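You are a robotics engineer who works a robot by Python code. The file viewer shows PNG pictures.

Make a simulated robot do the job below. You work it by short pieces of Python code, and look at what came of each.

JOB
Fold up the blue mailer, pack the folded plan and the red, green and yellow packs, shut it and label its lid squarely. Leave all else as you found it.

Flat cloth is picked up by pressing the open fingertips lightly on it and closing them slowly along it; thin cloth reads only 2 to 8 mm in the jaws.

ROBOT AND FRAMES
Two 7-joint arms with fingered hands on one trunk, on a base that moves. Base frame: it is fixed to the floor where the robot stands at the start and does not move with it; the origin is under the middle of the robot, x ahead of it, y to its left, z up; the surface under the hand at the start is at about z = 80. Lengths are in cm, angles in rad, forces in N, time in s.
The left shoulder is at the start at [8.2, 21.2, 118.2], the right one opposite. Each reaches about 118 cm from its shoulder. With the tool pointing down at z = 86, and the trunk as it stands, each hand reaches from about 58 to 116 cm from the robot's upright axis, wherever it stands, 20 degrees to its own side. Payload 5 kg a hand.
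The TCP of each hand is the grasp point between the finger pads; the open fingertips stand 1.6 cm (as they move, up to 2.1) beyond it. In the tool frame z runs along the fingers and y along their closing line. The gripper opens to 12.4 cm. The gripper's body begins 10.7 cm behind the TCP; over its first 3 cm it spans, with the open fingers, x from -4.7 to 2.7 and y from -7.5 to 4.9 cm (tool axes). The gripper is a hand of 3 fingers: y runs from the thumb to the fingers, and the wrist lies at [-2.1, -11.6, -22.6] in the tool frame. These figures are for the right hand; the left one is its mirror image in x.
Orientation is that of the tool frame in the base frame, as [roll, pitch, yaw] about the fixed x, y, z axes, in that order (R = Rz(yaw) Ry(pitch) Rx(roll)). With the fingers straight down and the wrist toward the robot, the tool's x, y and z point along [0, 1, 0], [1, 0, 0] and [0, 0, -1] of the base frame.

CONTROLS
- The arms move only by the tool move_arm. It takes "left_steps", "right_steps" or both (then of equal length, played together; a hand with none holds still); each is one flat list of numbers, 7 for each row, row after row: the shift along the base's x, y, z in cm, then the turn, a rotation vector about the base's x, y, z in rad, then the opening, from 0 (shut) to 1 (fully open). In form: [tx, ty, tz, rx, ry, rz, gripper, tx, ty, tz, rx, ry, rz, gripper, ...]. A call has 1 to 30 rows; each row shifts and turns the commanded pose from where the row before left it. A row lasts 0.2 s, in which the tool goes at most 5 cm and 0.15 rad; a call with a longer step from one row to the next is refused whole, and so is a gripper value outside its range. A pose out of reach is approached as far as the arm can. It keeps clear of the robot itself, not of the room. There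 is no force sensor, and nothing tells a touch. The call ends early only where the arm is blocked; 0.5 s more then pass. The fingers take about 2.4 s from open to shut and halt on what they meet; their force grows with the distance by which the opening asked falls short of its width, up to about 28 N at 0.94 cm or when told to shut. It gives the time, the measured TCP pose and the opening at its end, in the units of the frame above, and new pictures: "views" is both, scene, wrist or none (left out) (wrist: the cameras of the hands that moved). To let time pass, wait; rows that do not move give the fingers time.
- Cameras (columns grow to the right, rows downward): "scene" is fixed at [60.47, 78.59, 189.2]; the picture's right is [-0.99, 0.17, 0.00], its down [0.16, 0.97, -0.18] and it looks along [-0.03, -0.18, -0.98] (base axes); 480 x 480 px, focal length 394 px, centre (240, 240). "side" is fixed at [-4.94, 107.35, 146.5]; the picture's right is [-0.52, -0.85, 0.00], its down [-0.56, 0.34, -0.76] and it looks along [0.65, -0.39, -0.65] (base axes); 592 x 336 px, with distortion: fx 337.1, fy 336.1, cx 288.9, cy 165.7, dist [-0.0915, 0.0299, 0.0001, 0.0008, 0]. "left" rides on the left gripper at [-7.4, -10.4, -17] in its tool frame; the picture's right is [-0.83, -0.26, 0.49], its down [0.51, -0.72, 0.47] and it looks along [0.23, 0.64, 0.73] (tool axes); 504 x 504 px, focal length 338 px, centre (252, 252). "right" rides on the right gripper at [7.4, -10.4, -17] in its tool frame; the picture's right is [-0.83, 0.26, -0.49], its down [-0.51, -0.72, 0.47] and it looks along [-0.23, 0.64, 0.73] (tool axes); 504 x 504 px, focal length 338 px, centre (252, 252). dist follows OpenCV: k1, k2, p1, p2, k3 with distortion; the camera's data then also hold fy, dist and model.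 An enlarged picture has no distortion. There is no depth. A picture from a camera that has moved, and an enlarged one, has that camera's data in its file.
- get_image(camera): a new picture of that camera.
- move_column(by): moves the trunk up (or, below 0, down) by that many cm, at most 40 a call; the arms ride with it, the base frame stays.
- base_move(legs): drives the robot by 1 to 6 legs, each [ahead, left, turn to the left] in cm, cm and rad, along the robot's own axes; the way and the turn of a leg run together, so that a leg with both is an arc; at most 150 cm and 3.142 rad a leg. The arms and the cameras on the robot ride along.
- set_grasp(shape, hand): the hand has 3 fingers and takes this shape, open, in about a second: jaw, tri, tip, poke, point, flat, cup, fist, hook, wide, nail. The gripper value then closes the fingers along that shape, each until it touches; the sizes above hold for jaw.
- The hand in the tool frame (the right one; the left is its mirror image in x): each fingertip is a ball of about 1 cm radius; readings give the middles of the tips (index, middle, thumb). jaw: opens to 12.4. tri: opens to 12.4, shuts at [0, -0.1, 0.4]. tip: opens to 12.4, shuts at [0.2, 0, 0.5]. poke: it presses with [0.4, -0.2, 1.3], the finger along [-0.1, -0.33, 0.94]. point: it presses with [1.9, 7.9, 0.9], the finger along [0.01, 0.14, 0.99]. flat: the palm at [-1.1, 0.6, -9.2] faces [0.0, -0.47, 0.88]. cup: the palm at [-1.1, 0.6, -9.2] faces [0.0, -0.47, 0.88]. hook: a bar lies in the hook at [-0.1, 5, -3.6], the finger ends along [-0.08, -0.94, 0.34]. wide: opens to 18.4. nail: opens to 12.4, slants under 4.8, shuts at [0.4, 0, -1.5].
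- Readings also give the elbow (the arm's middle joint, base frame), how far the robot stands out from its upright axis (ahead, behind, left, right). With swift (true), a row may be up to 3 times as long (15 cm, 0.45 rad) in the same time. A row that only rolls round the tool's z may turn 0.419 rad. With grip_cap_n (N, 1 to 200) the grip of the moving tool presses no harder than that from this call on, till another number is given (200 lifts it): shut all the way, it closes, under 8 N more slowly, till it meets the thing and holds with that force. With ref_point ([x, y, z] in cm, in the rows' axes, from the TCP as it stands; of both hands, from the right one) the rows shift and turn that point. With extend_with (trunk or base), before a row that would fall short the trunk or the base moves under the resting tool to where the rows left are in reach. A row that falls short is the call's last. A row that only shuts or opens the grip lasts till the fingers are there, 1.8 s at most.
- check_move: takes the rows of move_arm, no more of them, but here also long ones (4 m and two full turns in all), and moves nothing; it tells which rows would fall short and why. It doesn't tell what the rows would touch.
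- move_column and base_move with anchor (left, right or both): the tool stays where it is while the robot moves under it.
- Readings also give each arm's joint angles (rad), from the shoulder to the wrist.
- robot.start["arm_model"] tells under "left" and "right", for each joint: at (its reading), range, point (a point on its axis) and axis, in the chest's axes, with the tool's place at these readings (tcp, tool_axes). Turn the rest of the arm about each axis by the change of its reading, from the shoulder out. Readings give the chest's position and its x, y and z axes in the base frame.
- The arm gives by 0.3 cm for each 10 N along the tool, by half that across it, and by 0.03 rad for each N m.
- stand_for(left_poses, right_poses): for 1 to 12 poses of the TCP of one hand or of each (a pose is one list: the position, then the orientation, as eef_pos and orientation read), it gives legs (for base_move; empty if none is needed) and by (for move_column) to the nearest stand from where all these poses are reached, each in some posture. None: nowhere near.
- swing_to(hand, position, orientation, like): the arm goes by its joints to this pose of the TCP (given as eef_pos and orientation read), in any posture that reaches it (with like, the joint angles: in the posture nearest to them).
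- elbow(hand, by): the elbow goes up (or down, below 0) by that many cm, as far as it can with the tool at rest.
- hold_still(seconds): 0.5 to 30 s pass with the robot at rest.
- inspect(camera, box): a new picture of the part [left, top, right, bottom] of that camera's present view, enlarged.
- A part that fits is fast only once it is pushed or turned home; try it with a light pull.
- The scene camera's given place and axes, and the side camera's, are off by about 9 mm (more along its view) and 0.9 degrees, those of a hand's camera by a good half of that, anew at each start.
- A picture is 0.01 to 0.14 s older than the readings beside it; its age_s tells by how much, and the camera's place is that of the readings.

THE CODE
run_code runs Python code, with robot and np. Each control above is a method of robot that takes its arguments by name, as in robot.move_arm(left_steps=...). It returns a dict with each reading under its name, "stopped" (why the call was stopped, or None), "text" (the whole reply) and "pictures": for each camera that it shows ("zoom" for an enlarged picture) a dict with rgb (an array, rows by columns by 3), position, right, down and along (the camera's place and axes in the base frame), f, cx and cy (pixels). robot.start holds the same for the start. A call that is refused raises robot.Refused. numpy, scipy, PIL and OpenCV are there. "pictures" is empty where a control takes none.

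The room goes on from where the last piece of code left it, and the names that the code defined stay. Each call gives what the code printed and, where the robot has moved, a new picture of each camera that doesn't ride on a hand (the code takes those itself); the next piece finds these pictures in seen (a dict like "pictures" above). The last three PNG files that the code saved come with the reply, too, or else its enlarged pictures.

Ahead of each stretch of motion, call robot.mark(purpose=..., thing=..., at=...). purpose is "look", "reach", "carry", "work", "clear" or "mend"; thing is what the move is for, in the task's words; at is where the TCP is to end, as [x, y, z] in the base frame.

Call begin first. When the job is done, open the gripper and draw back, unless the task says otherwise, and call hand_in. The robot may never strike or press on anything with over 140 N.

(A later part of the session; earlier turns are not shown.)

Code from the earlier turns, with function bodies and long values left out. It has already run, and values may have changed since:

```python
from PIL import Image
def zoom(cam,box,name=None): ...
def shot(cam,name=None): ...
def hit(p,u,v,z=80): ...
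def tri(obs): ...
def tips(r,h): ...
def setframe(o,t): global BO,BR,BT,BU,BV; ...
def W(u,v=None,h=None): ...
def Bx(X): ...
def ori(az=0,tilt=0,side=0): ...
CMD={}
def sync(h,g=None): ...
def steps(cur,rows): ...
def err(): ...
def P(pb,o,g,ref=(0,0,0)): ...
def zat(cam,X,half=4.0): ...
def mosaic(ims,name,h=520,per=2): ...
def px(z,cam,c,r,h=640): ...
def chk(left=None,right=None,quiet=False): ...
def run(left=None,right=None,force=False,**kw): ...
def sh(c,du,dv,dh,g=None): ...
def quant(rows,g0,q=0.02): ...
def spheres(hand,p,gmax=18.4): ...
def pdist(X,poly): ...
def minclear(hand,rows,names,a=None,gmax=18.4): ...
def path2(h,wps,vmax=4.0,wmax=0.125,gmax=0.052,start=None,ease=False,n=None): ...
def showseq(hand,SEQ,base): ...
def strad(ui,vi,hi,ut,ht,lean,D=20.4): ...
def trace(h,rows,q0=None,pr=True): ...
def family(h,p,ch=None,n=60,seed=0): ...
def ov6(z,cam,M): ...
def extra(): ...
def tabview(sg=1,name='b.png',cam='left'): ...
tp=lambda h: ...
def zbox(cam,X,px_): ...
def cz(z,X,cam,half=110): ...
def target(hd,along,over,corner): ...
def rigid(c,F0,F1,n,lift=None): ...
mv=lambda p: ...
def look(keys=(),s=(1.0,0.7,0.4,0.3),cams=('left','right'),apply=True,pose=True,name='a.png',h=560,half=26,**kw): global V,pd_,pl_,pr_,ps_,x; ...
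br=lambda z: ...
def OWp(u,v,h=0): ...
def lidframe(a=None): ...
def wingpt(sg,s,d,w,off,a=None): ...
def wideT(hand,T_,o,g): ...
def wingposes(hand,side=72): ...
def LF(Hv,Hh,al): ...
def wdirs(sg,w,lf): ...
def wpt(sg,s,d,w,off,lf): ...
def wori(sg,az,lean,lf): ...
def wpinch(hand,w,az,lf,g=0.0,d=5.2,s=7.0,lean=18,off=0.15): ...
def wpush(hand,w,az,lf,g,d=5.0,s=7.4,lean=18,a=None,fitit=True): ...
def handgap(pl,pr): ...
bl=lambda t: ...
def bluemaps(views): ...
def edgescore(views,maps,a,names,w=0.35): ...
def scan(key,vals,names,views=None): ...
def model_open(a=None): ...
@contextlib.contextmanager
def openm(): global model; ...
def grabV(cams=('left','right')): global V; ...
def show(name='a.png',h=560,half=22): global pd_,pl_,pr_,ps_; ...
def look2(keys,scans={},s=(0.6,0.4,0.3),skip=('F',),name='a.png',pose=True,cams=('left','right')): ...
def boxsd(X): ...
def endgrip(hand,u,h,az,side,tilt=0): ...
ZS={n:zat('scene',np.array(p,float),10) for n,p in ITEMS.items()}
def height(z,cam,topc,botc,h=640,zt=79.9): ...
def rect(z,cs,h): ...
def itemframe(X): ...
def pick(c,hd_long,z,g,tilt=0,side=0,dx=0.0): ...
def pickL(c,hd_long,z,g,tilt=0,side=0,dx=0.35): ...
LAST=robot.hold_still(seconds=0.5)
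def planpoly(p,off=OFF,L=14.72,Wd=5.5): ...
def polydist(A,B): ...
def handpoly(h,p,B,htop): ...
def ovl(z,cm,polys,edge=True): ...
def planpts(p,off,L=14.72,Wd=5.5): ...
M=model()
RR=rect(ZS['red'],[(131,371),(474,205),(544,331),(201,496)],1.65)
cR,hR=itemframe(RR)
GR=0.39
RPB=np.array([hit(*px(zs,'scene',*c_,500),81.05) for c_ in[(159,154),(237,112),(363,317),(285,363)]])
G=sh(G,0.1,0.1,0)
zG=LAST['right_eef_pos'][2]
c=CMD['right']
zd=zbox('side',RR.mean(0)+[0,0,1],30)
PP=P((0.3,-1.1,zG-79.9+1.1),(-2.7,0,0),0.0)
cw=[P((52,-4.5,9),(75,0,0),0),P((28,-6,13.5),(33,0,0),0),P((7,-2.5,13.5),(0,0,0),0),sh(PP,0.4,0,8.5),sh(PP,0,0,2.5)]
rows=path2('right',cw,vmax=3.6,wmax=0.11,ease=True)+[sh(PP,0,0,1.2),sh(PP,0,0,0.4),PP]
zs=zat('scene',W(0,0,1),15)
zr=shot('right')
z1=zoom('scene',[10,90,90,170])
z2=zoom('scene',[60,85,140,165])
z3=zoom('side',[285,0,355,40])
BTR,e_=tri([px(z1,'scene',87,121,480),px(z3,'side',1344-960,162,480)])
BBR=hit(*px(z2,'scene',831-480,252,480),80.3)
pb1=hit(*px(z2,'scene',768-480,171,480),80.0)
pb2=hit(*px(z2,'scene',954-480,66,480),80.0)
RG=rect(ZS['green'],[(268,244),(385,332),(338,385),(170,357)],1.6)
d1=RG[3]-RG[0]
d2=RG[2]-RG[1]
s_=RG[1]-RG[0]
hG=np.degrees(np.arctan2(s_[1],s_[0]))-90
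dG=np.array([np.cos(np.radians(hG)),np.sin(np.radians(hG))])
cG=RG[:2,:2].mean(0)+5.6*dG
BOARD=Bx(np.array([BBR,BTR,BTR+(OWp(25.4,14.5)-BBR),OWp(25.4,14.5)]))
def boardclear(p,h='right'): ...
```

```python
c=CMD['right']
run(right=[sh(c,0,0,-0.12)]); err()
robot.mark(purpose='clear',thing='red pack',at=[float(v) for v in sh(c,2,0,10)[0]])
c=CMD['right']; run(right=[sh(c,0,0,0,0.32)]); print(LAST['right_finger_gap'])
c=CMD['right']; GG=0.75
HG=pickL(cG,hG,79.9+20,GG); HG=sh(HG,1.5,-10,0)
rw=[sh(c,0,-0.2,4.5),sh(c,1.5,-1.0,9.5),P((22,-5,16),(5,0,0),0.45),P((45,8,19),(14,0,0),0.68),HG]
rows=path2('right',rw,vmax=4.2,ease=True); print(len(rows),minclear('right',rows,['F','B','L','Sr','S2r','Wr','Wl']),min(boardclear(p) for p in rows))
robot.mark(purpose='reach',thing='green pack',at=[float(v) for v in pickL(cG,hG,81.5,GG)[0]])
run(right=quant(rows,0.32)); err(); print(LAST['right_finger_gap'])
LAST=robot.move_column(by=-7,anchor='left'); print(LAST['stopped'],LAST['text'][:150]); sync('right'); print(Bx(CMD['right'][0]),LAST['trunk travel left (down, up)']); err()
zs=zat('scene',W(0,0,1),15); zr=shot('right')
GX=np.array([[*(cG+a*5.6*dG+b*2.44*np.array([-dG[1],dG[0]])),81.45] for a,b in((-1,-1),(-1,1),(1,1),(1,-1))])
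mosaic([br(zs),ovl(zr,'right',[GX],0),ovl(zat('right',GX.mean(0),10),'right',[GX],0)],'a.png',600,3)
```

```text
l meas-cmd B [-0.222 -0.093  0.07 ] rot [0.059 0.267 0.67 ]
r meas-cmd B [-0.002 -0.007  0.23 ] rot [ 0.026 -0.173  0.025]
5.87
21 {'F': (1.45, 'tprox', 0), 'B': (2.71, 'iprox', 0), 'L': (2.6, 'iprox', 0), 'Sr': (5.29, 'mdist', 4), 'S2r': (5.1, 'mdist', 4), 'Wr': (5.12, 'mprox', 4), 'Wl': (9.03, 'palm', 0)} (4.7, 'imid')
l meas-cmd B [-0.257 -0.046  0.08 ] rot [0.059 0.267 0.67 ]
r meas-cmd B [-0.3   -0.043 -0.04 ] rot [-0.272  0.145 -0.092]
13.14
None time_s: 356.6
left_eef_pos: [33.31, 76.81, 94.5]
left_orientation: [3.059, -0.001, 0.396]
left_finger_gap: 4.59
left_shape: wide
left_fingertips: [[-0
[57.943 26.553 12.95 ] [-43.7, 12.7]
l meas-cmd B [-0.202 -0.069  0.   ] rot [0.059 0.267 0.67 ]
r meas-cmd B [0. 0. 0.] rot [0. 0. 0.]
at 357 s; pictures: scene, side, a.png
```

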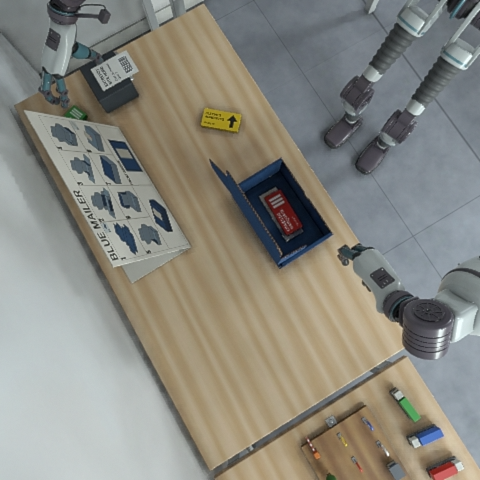

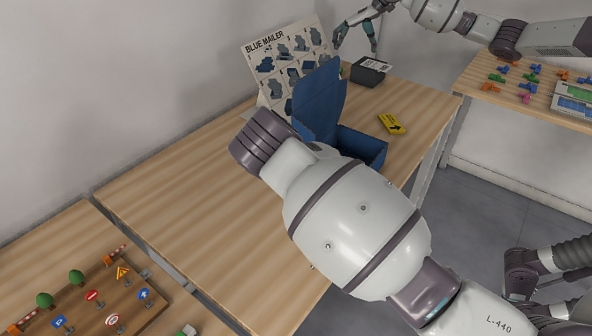

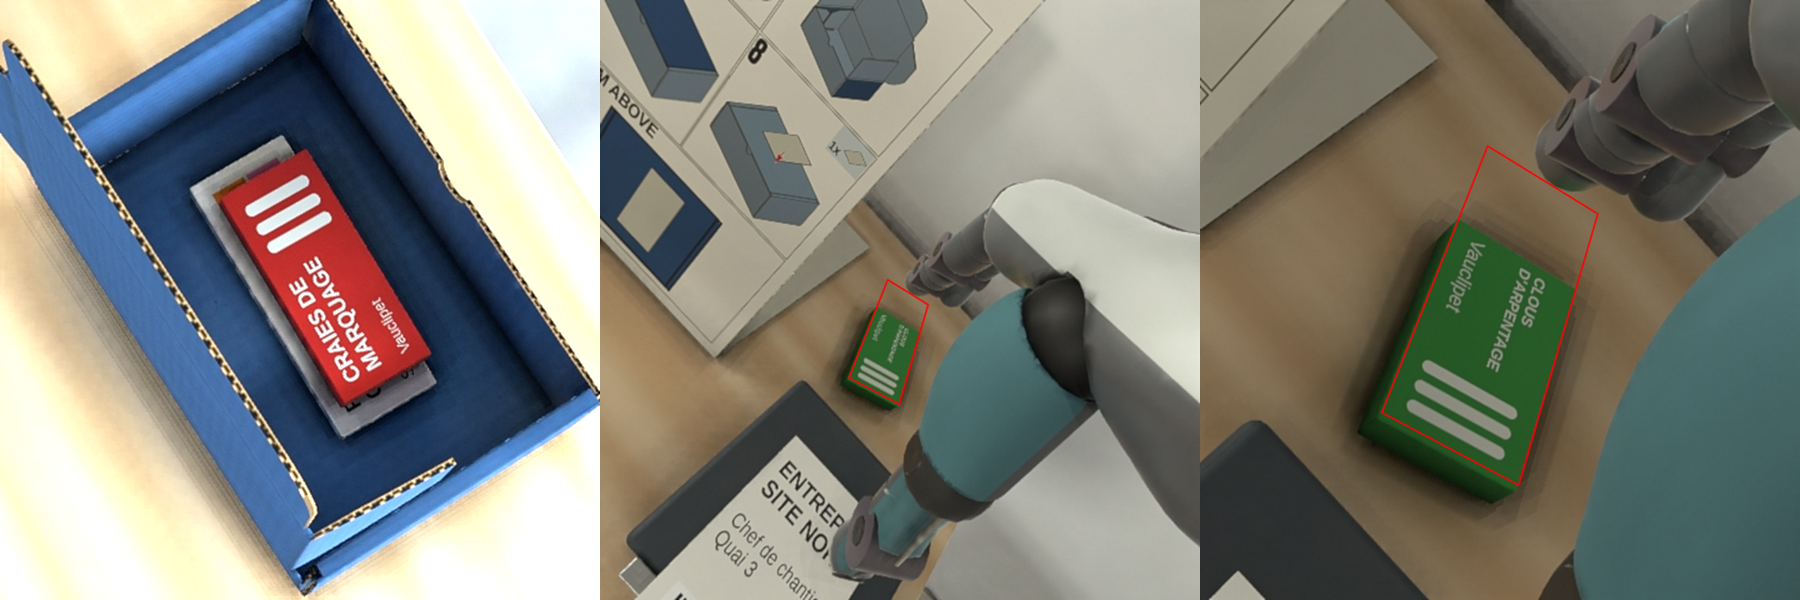

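```python
zg=zat('right',GX.mean(0),10)
RG2=np.array([hit(*px(zg,'right',*c_,600),81.47) for c_ in[(182,412),(319,485),(378,287),(255,222)]]); print(Bx(RG2).round(2),np.linalg.norm(RG2-np.roll(RG2,-1,0),axis=1).round(2))
cG,hG2=itemframe(RG2); print(cG,hG2,Bx(np.array([*cG,80])))
ZL1=zoom('right',[0,310,194,504]); ZB1=zoom('right',[0,70,180,250]); ZR1=zr
ZL2=zat('scene',np.array([86,10,87.3]),10); ZL3=zbox('side',np.array([86,10,85.]),26)
mosaic([ZL1['rgb'],ZB1['rgb'],ZL2['rgb'],ZL3['rgb']],'a.png',620,2)
```

```text
[[56.42 30.73  1.57]
 [61.01 32.39  1.57]
 [58.41 39.7   1.57]
 [53.8  37.72  1.57]] [4.88 7.77 5.02 7.46]
[102.445  18.6  ] 42.73971138527568 [57.412 35.137  0.1  ]
at 357 s; pictures: a.png
```

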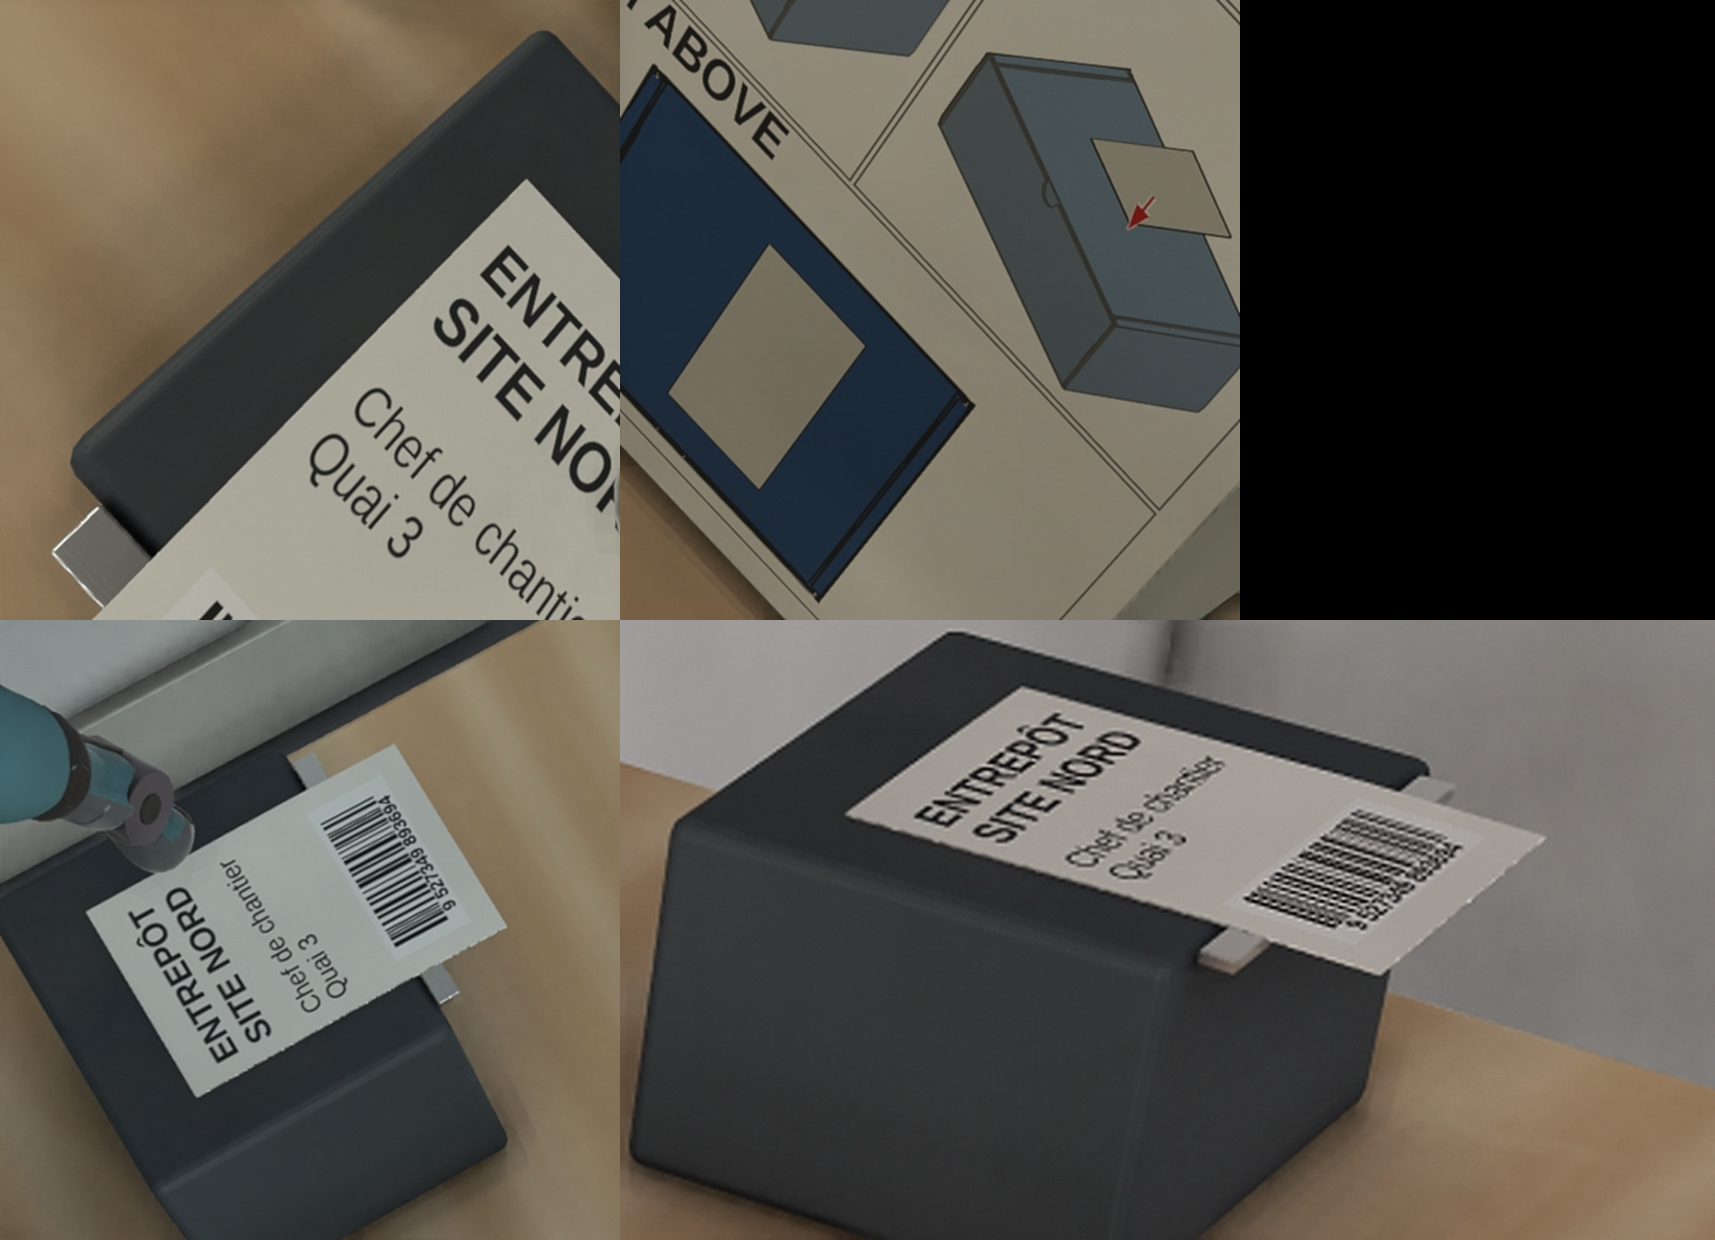

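```python
GG=0.53; c=CMD['right']
G=pickL(cG,hG2,81.6,GG,dx=0.2); G=sh(G,0.25,0.05,0)
rows=path2('right',[sh(G,0.2,-2.5,10.0,0.6),sh(G,0,0,6.5),sh(G,0,0,1.5)],vmax=2.6,ease=True)+[sh(G,0,0,0.4),G]
PRN=W(np.array([[53.9,11,0],[54.1,25.4,0],[68,25.4,0],[68,11,0]]))
def prnclear(p,h='right'):
    X,r,N=spheres(h,p); q=np.abs(X-[61,18.2,3.75])-[7.1,7.2,3.75]; d=np.linalg.norm(np.maximum(q,0),axis=1)+np.minimum(q.max(1),0)-r; j=d.argmin(); return round(d[j],1),str(N[j])
print(len(rows),min(boardclear(p) for p in rows),min(prnclear(p) for p in rows))
run(right=quant(rows,0.75)); err(); print(LAST['right_finger_gap'],tips(LAST,'right').round(2))
za=zat('right',RG2.mean(0),9)
assert LAST['right_eef_pos'][2]<82.0
run(right=[sh(G,0,0,0,0.0)],grip_cap_n=12); err(); print(LAST['right_finger_gap'],tips(LAST,'right').round(2)); zG=LAST['right_eef_pos'][2]
assert 6.6<LAST['right_finger_gap']<7.9
robot.mark(purpose='carry',thing='green pack',at=[float(v) for v in W(0.7,-0.8,4.4)])
c=CMD['right']
run(right=[sh(c,0,0,0.4),sh(c,0,0,1.2),sh(c,0,0,2.4)]); err(); print(LAST['right_finger_gap'],tips(LAST,'right').round(2))
zr=zat('right',RG2.mean(0)+[0,0,2],9); zs=zat('scene',RG2.mean(0)+[0,0,1],9)
mosaic([za['rgb'],ovl(zr,'right',[RG2+[0,0,2.4]],0),ovl(zs,'scene',[RG2+[0,0,2.4]],0)],'a.png',500,3)
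```

```text
10 (4.3, 'imid') (2.8, 'tdist')
l meas-cmd B [-0.157 -0.066  0.13 ] rot [0.059 0.267 0.67 ]
r meas-cmd B [-0.019  0.017  0.24 ] rot [-0.007 -0.247  0.244]
10.1 [[106.27  23.14  81.3 ]
 [107.85  21.54  81.31]
 [ 98.06  14.48  81.43]]
l meas-cmd B [-0.157 -0.066  0.12 ] rot [0.059 0.267 0.67 ]
r meas-cmd B [-0.051  0.019  0.2  ] rot [-0.007 -0.247  0.244]
7.39 [[105.2   22.21  81.27]
 [106.79  20.61  81.25]
 [ 98.69  15.11  81.37]]
l meas-cmd B [-0.155 -0.088  0.12 ] rot [0.059 0.267 0.67 ]
r meas-cmd B [-0.252 -0.125  0.29 ] rot [ 0.033 -0.354  0.244]
7.4 [[104.99  22.34  83.76]
 [106.58  20.74  83.74]
 [ 98.48  15.24  83.86]]
at 362 s; pictures: scene, side, a.png
```

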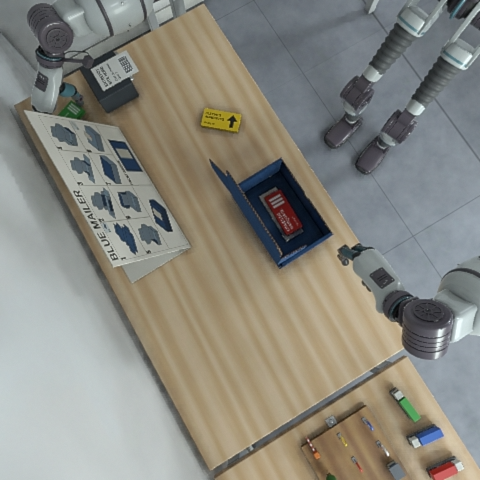

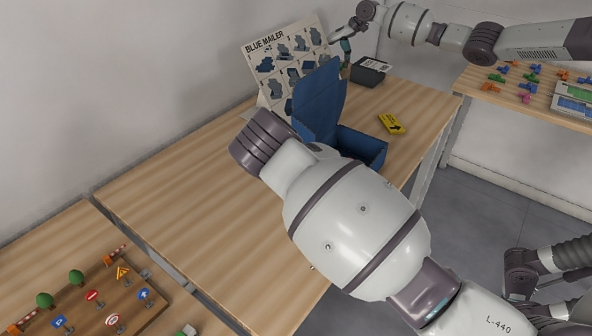

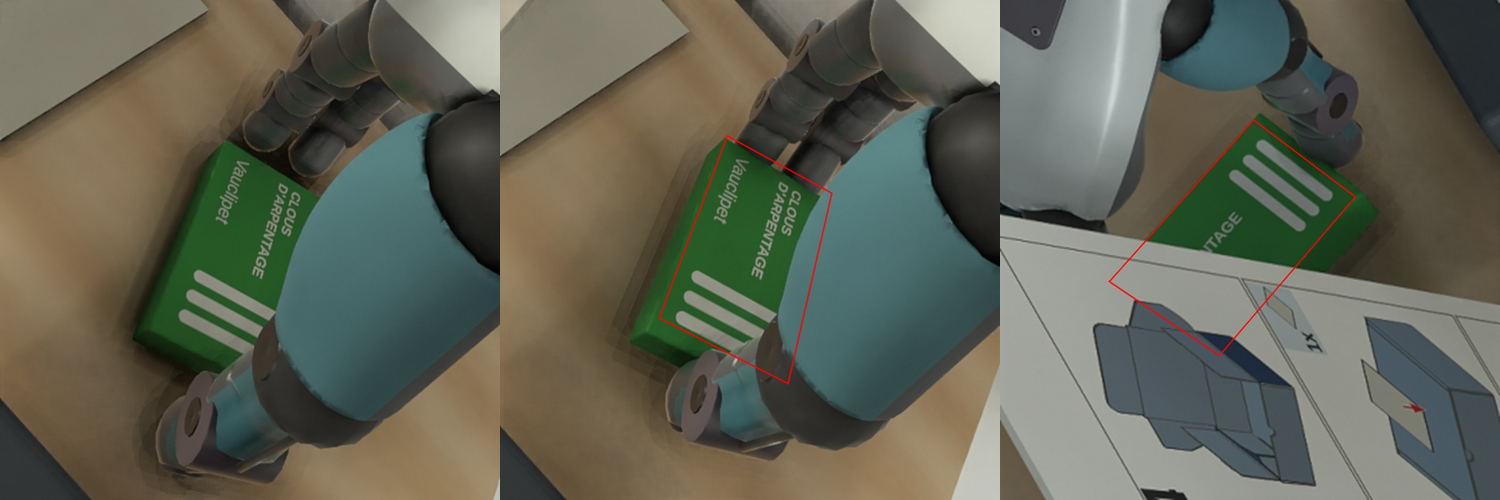

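```python
c=CMD['right']
PP=P((0.7,-1.55,zG-79.9+2.68),(87.3,0,0),0.0)
cw=[sh(c,0.8,-1,5.5),sh(c,1.0,-8,10),P((48,10,15),(35,0,0),0),P((26,-2.5,14.5),(62,0,0),0),P((6,-2.5,13.5),(84,0,0),0),sh(PP,0.3,-0.3,6.5),sh(PP,0,0,2.5)]
rows=path2('right',cw,vmax=3.8,wmax=0.11,ease=True)+[sh(PP,0,0,1.2),sh(PP,0,0,0.4),PP]
rg=[(p,R,0.47) for p,R,g in rows]
print(len(rows),minclear('right',rg,['F','B','L','T','Sr','S2r','Wr','Wl']),min(boardclear(p) for p in rg),min(prnclear(p) for p in rg),min(handgap(CMD['left'],p) for p in rg))
q=np.array(LAST['right_joint angles']); Q=[]
for p in rows: q=trace('right',[p],q,False); Q.append(q)
print(np.array(Q)[::5].round(2)); print(chk(right=rows))
```

```text
28 {'F': (4.38, 'imid', 27), 'B': (6.88, 'mmid', 27), 'L': (3.76, 'flange', 27), 'T': (3.24, 'flange', 27), 'Sr': (4.13, 'tdist', 21), 'S2r': (3.98, 'tdist', 21), 'Wr': (4.02, 'flange', 27), 'Wl': (4.73, 'mprox', 23)} (4.6, 'imid') (3.0, 'tdist') (10.1, 'mmid', 'iprox')
[[ 1.4   0.75 -0.4   0.84  0.98 -1.1  -0.37]
 [ 1.09  1.   -0.27  1.46  1.11 -1.26 -0.11]
 [ 0.82  1.11 -0.18  1.92  1.22 -1.24 -0.02]
 [ 0.98  0.92 -0.4   2.1   1.18 -1.36 -0.04]
 [ 1.23  0.58 -0.66  1.92  1.16 -1.45 -0.23]
 [ 1.23  0.43 -0.77  1.71  1.11 -1.36 -0.4 ]]
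CHECK: every row is in reach
True
at 362 s; pictures: scene, side
```

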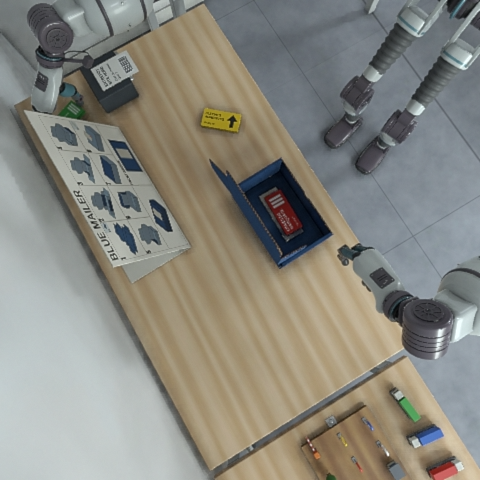

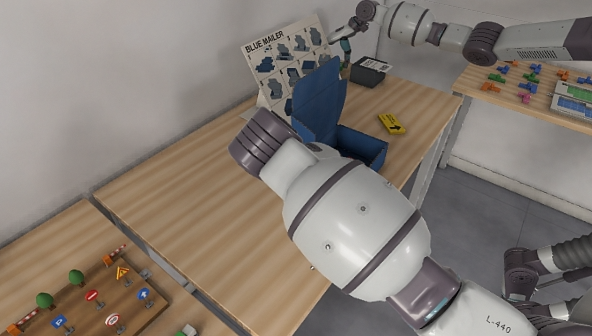

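```python
run(right=rows); err(); print(LAST['right_finger_gap'],Bx(tips(LAST,'right')).round(2))
zs=zat('scene',W(0,0,3),15); zr=shot('right'); zl=zat('left',W(0,0,4),15)
mosaic([br(zs),br(zr),br(zl)],'a.png',600,3)
```

```text
l meas-cmd B [-0.157 -0.066  0.12 ] rot [0.059 0.267 0.67 ]
r meas-cmd B [-0.213  0.039  0.16 ] rot [-0.045  0.266  0.162]
7.39 [[-4.03 -2.09  4.24]
 [-4.    0.17  4.21]
 [ 5.6  -1.76  4.28]]
at 368 s; pictures: scene, side, a.png
```

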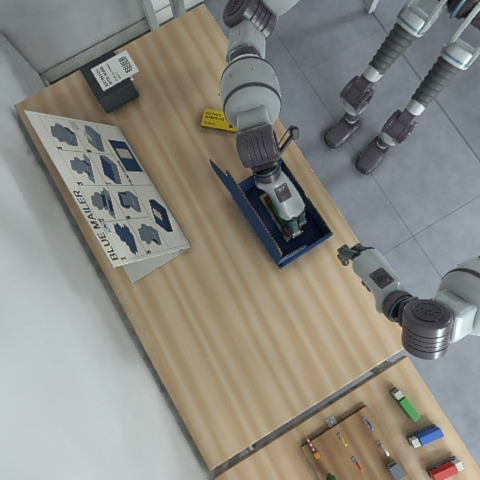

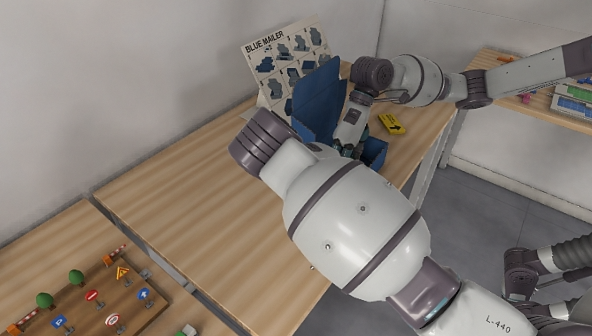

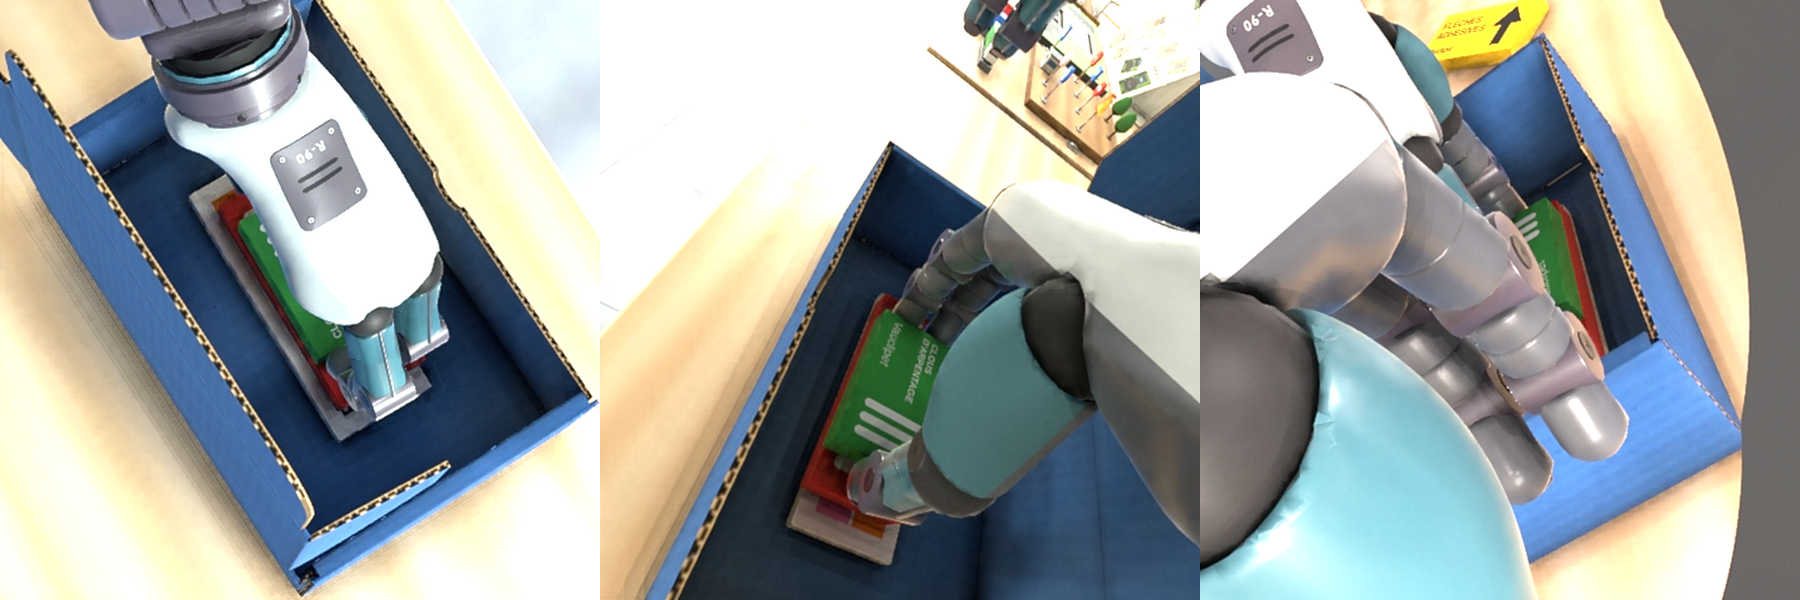

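```python
RY=rect(ZS['yellow'],[(165,216),(510,275),(477,439),(130,378)],1.2); cY,hY=itemframe(RY); print(cY,hY)
def pickY(z,g,tilt=0.8):
    az=(hY-np.degrees(BT))%180; R=ori(az,tilt,0); return (np.array([cY[0],cY[1],z])+0.25*R[:,0],R,g)
c=CMD['right']
robot.mark(purpose='clear',thing='green pack',at=[float(v) for v in sh(c,2,0,8)[0]])
run(right=[sh(c,0,0,-0.15),sh(c,0,0,-0.15,0.48)]); print(LAST['right_finger_gap'])
c=CMD['right']; GY=0.69; HY=pickY(84.2,GY)
rw=[sh(c,0,-0.2,4),sh(c,2,-0.8,7.8),P((20,-4,13),(105,0,0),0.58),sh(HY,-1.5,-0.5,4.5),HY]
rows=path2('right',rw,vmax=4.0,ease=True); print(len(rows),minclear('right',rows,['F','B','L','T','Sr','S2r','Wr','Wl']))
q=np.array(LAST['right_joint angles']); Q=[]
for p in rows: q=trace('right',[p],q,False); Q.append(q)
print(np.array(Q)[::4].round(2),Q[-1].round(2)); print(chk(right=rows))
```

```text
[[63.4, 21.9, 81.1], [53.2, 25.8, 81.1], [55.1, 30.9, 81.1], [65.4, 27.0, 81.1]] [10.99  5.5  10.98  5.47]
[59.271 26.414] 159.24111791252267
8.98
14 {'F': (3.94, 'idist', 6), 'B': (7.24, 'mmid', 0), 'L': (4.74, 'flange', 0), 'T': (3.46, 'flange', 0), 'Sr': (3.15, 'tdist', 3), 'S2r': (3.19, 'tdist', 3), 'Wr': (5.05, 'flange', 0), 'Wl': (4.99, 'mprox', 1)}
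[[ 1.25  0.44 -0.78  1.72  1.12 -1.36 -0.39]
 [ 1.25  0.61 -0.68  1.86  1.34 -1.48 -0.52]
 [ 1.18  0.81 -0.58  1.83  1.65 -1.62 -0.98]
 [ 1.15  0.85 -0.61  1.66  1.71 -1.79 -1.48]] [ 1.13  0.85 -0.62  1.64  1.7  -1.77 -1.52]
CHECK: every row is in reach
True
at 371 s; pictures: scene, side
```

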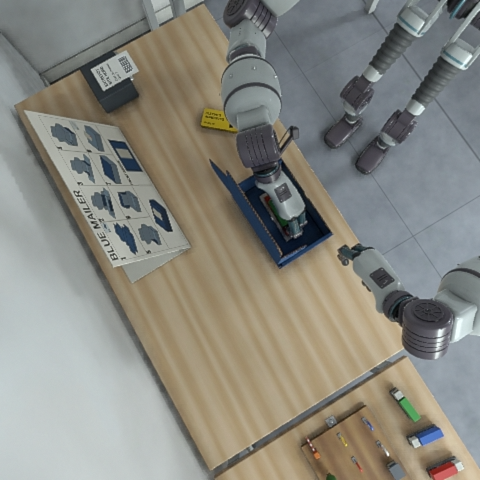

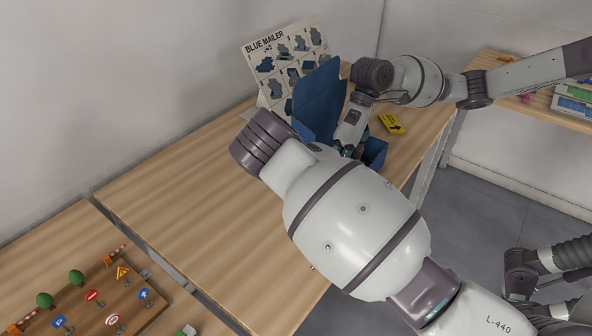

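```python
G=pickY(81.6,GY); G=sh(G,0.15,0.05,0)
robot.mark(purpose='reach',thing='yellow pack',at=[float(v) for v in G[0]])
run(right=quant(rows,0.48)); print(LAST['right_finger_gap'])
zr=zat('right',RY.mean(0),10); zs=zat('scene',W(0,0,3),15)
assert LAST['right_finger_gap']>12.0
run(right=[sh(G,0,0,1.4),sh(G,0,0,0.35),G]); err(); print(LAST['right_finger_gap'],tips(LAST,'right').round(2))
z2=zat('right',RY.mean(0),9); zd=zbox('side',RY.mean(0),30)
mosaic([br(zs),ovl(zr,'right',[RY],0),z2['rgb'],zd['rgb']],'a.png',500,2)
```

```text
12.49
l meas-cmd B [-0.161 -0.075  0.12 ] rot [0.059 0.267 0.67 ]
r meas-cmd B [-0.204  0.003  0.04 ] rot [-0.387 -0.107  0.12 ]
12.49 [[52.24 27.86 81.44]
 [52.92 30.36 81.35]
 [65.96 23.64 81.33]]
at 375 s; pictures: scene, side, a.png
```

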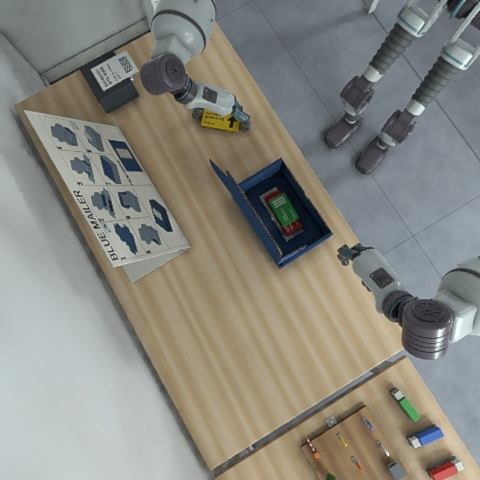

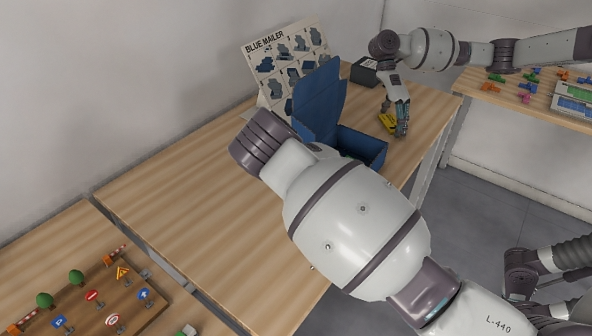

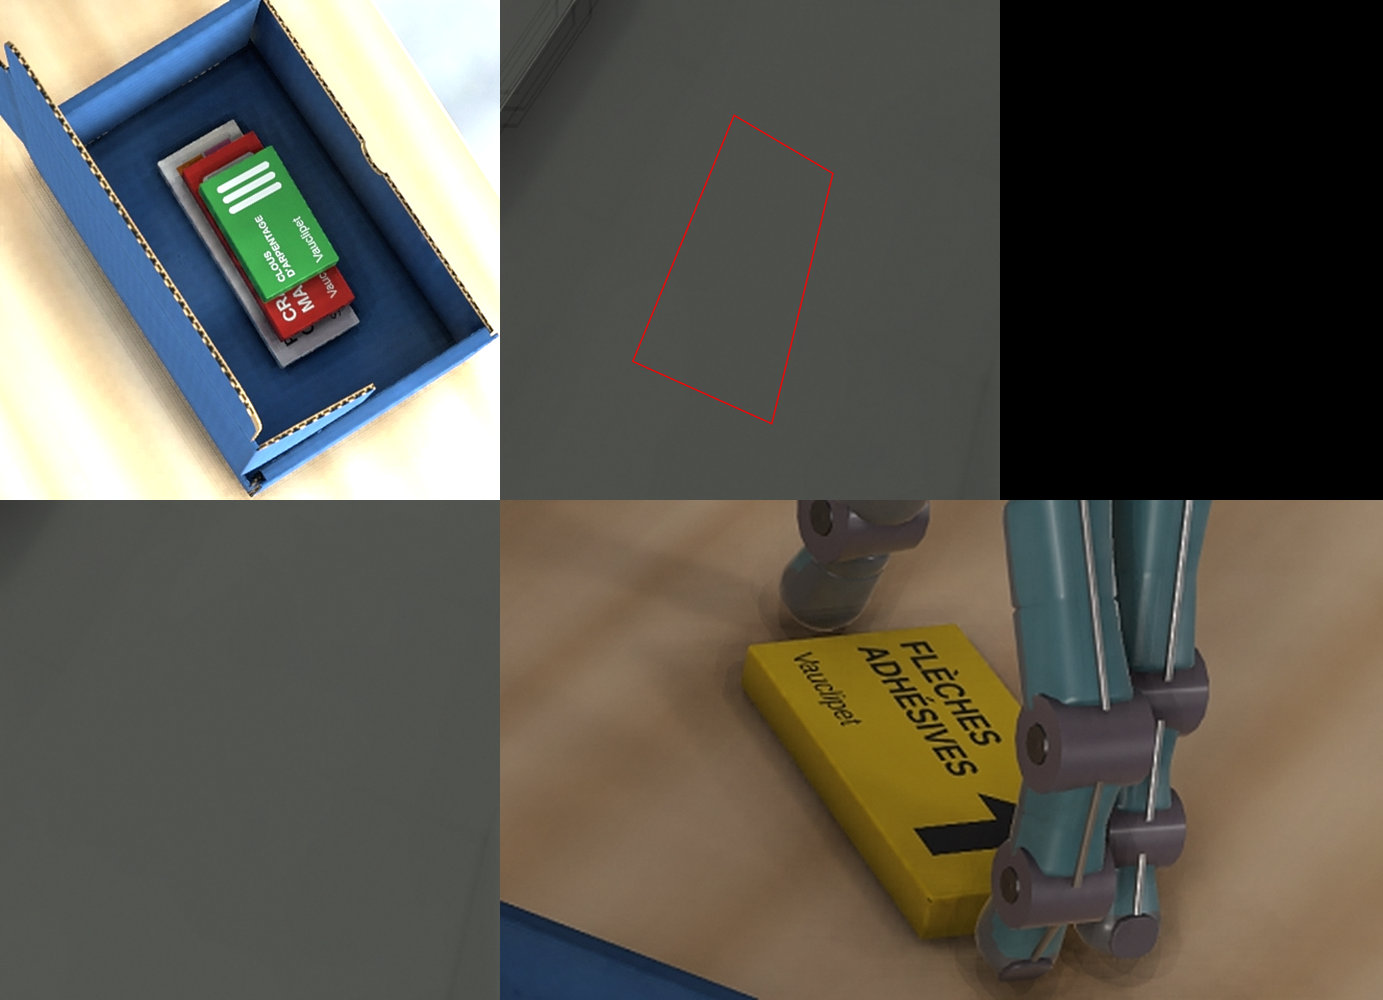

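```python
G=sh(G,0,0,-0.17)
run(right=[G,sh(G,0,0,0,0.0)],grip_cap_n=14); err(); print(LAST['right_finger_gap'],tips(LAST,'right').round(2))
c=CMD['right']
run(right=[c,c]); print(LAST['right_finger_gap'],tips(LAST,'right').round(2)); zG=LAST['right_eef_pos'][2]; err()
zd=zbox('side',RY.mean(0),30); Image.fromarray(zd['rgb']).save('a.png')
```

```text
l meas-cmd B [-0.165 -0.084  0.12 ] rot [0.059 0.267 0.67 ]
r meas-cmd B [-0.112  0.094  0.04 ] rot [-0.387 -0.107  0.12 ]
10.77 [[53.09 27.57 81.19]
 [54.08 29.83 81.03]
 [65.63 23.85 81.06]]
10.78 [[53.34 27.51 81.02]
 [54.11 29.81 81.07]
 [65.39 23.85 81.05]]
l meas-cmd B [-0.155 -0.088  0.12 ] rot [0.059 0.267 0.67 ]
r meas-cmd B [-0.082  0.114  0.08 ] rot [-0.309 -0.024  0.12 ]
at 377 s; pictures: scene, side, a.png
```

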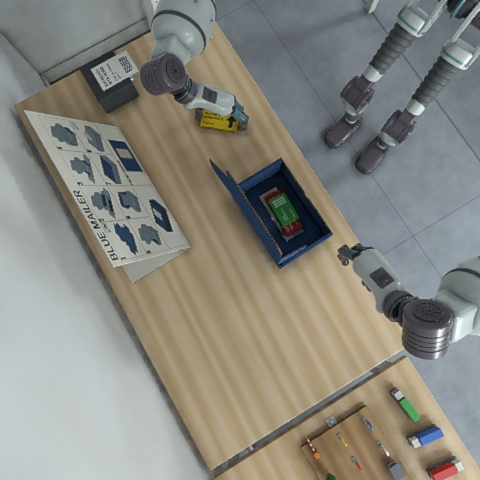

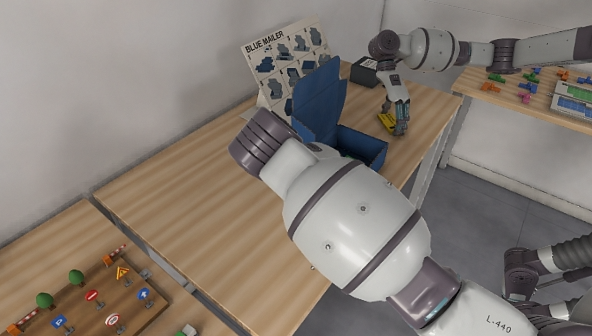

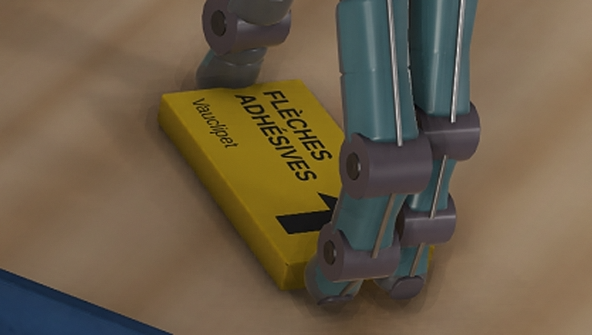

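```python
robot.mark(purpose='carry',thing='yellow pack',at=[float(v) for v in W(0.8,-1.3,5.8)])
c=CMD['right']
run(right=[sh(c,0,0,0.3),sh(c,0,0,1.0),sh(c,0,0,2.2)]); err(); print(LAST['right_finger_gap'],tips(LAST,'right').round(2))
zd=zbox('side',RY.mean(0)+[0,0,1],30); zs=zat('scene',W(0,0,3),15); zs2=zat('scene',RY.mean(0)+[0,0,2],10)
RGB=np.array([hit(*px(zs,'scene',*c_,500),84.15) for c_ in[(201,182),(272,146),(338,262),(268,301)]]); print(Bx(RGB).round(2),Bx(RGB.mean(0)).round(2))
mosaic([zd['rgb'],ovl(zs2,'scene',[RY+[0,0,2.2]],0),np.clip(ovl(zs,'scene',[RGB],0)*1.5,0,255).astype(np.uint8)],'a.png',500,3)
```

```text
l meas-cmd B [-0.161 -0.075  0.12 ] rot [0.059 0.267 0.67 ]
r meas-cmd B [-0.273 -0.033 -0.13 ] rot [-0.304 -0.186  0.12 ]
10.76 [[53.14 27.63 83.  ]
 [53.9  29.93 83.05]
 [65.18 23.97 83.05]]
[[ 5.    0.5   4.25]
 [ 4.56 -4.29  4.25]
 [-3.48 -3.65  4.25]
 [-3.2   1.14  4.25]] [ 0.72 -1.57  4.25]
at 378 s; pictures: scene, side, a.png
```

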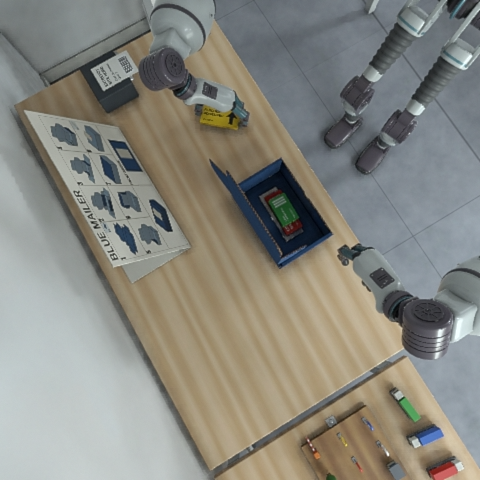

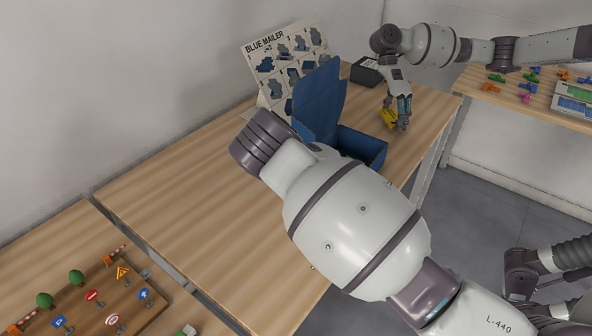

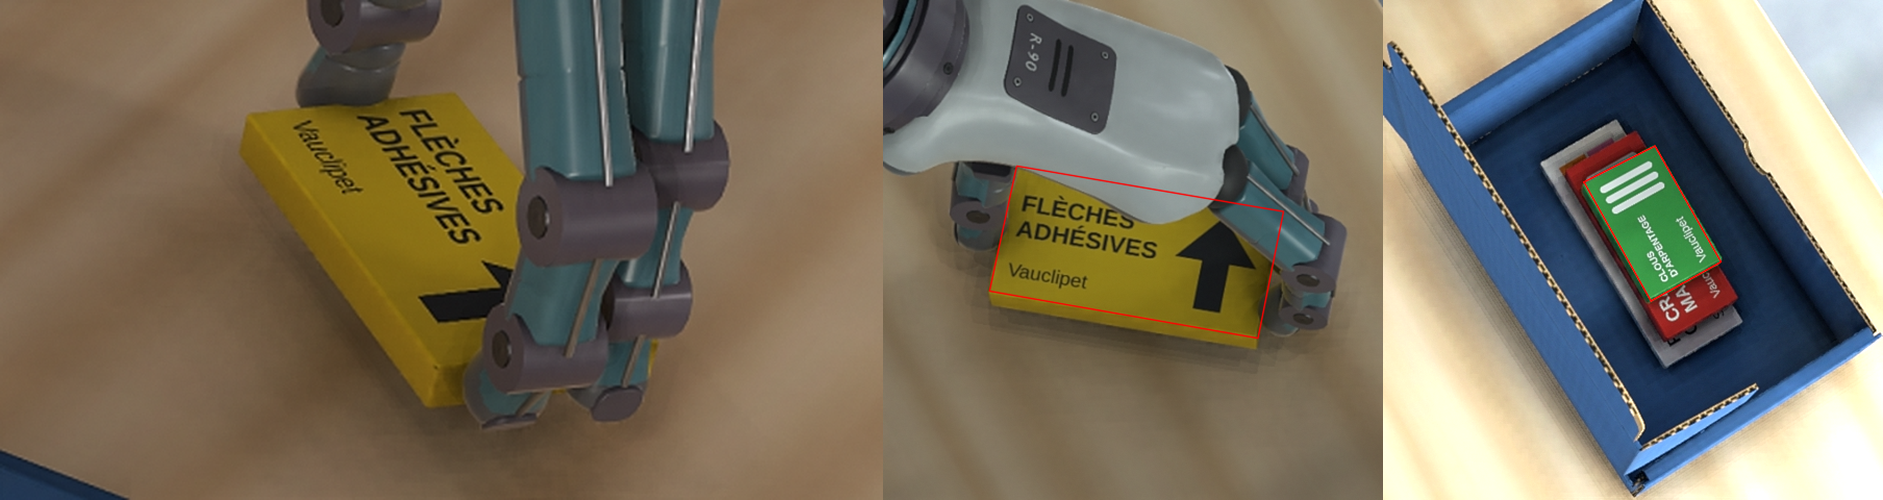

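```python
c=CMD['right']
PP=P((0.8,-1.7,zG-79.9+4.2),(86.5,0.8,0),0.0)
cw=[sh(c,-1.5,-0.3,5),P((21,-3.2,13),(110,0.8,0),0),P((6,-2.6,13),(89,0.8,0),0),sh(PP,0.3,-0.2,5),sh(PP,0,0,2.2)]
rows=path2('right',cw,vmax=3.2,wmax=0.1,ease=True)+[sh(PP,0,0,1.1),sh(PP,0,0,0.35),PP]
rg=[(p,R,0.65) for p,R,g in rows]
print(len(rows),minclear('right',rg,['F','B','L','T','Sr','S2r','S2l','Wr','Wl']),min(handgap(CMD['left'],p) for p in rg))
run(right=rows); err(); print(LAST['right_finger_gap'],Bx(tips(LAST,'right')).round(2))
zs=zat('scene',W(0,0,3),15); zr=shot('right'); zl=zat('left',W(0,0,4),15)
mosaic([br(zs),br(zr),br(zl)],'a.png',600,3)
```

```text
18 {'F': (4.11, 'idist', 7), 'B': (7.03, 'mdist', 17), 'L': (4.55, 'flange', 17), 'T': (3.7, 'flange', 17), 'Sr': (3.29, 'tdist', 14), 'S2r': (2.65, 'tdist', 14), 'S2l': (3.55, 'imid', 16), 'Wr': (4.82, 'flange', 17), 'Wl': (4.32, 'mprox', 13)} (9.6, 'mmid', 'iprox')
l meas-cmd B [-0.107 -0.076  0.15 ] rot [0.059 0.267 0.67 ]
r meas-cmd B [-0.105  0.091  0.34 ] rot [0.234 0.08  0.16 ]
10.76 [[-5.44 -2.12  5.64]
 [-5.23  0.33  5.77]
 [ 7.14 -2.03  5.7 ]]
at 382 s; pictures: scene, side, a.png
```

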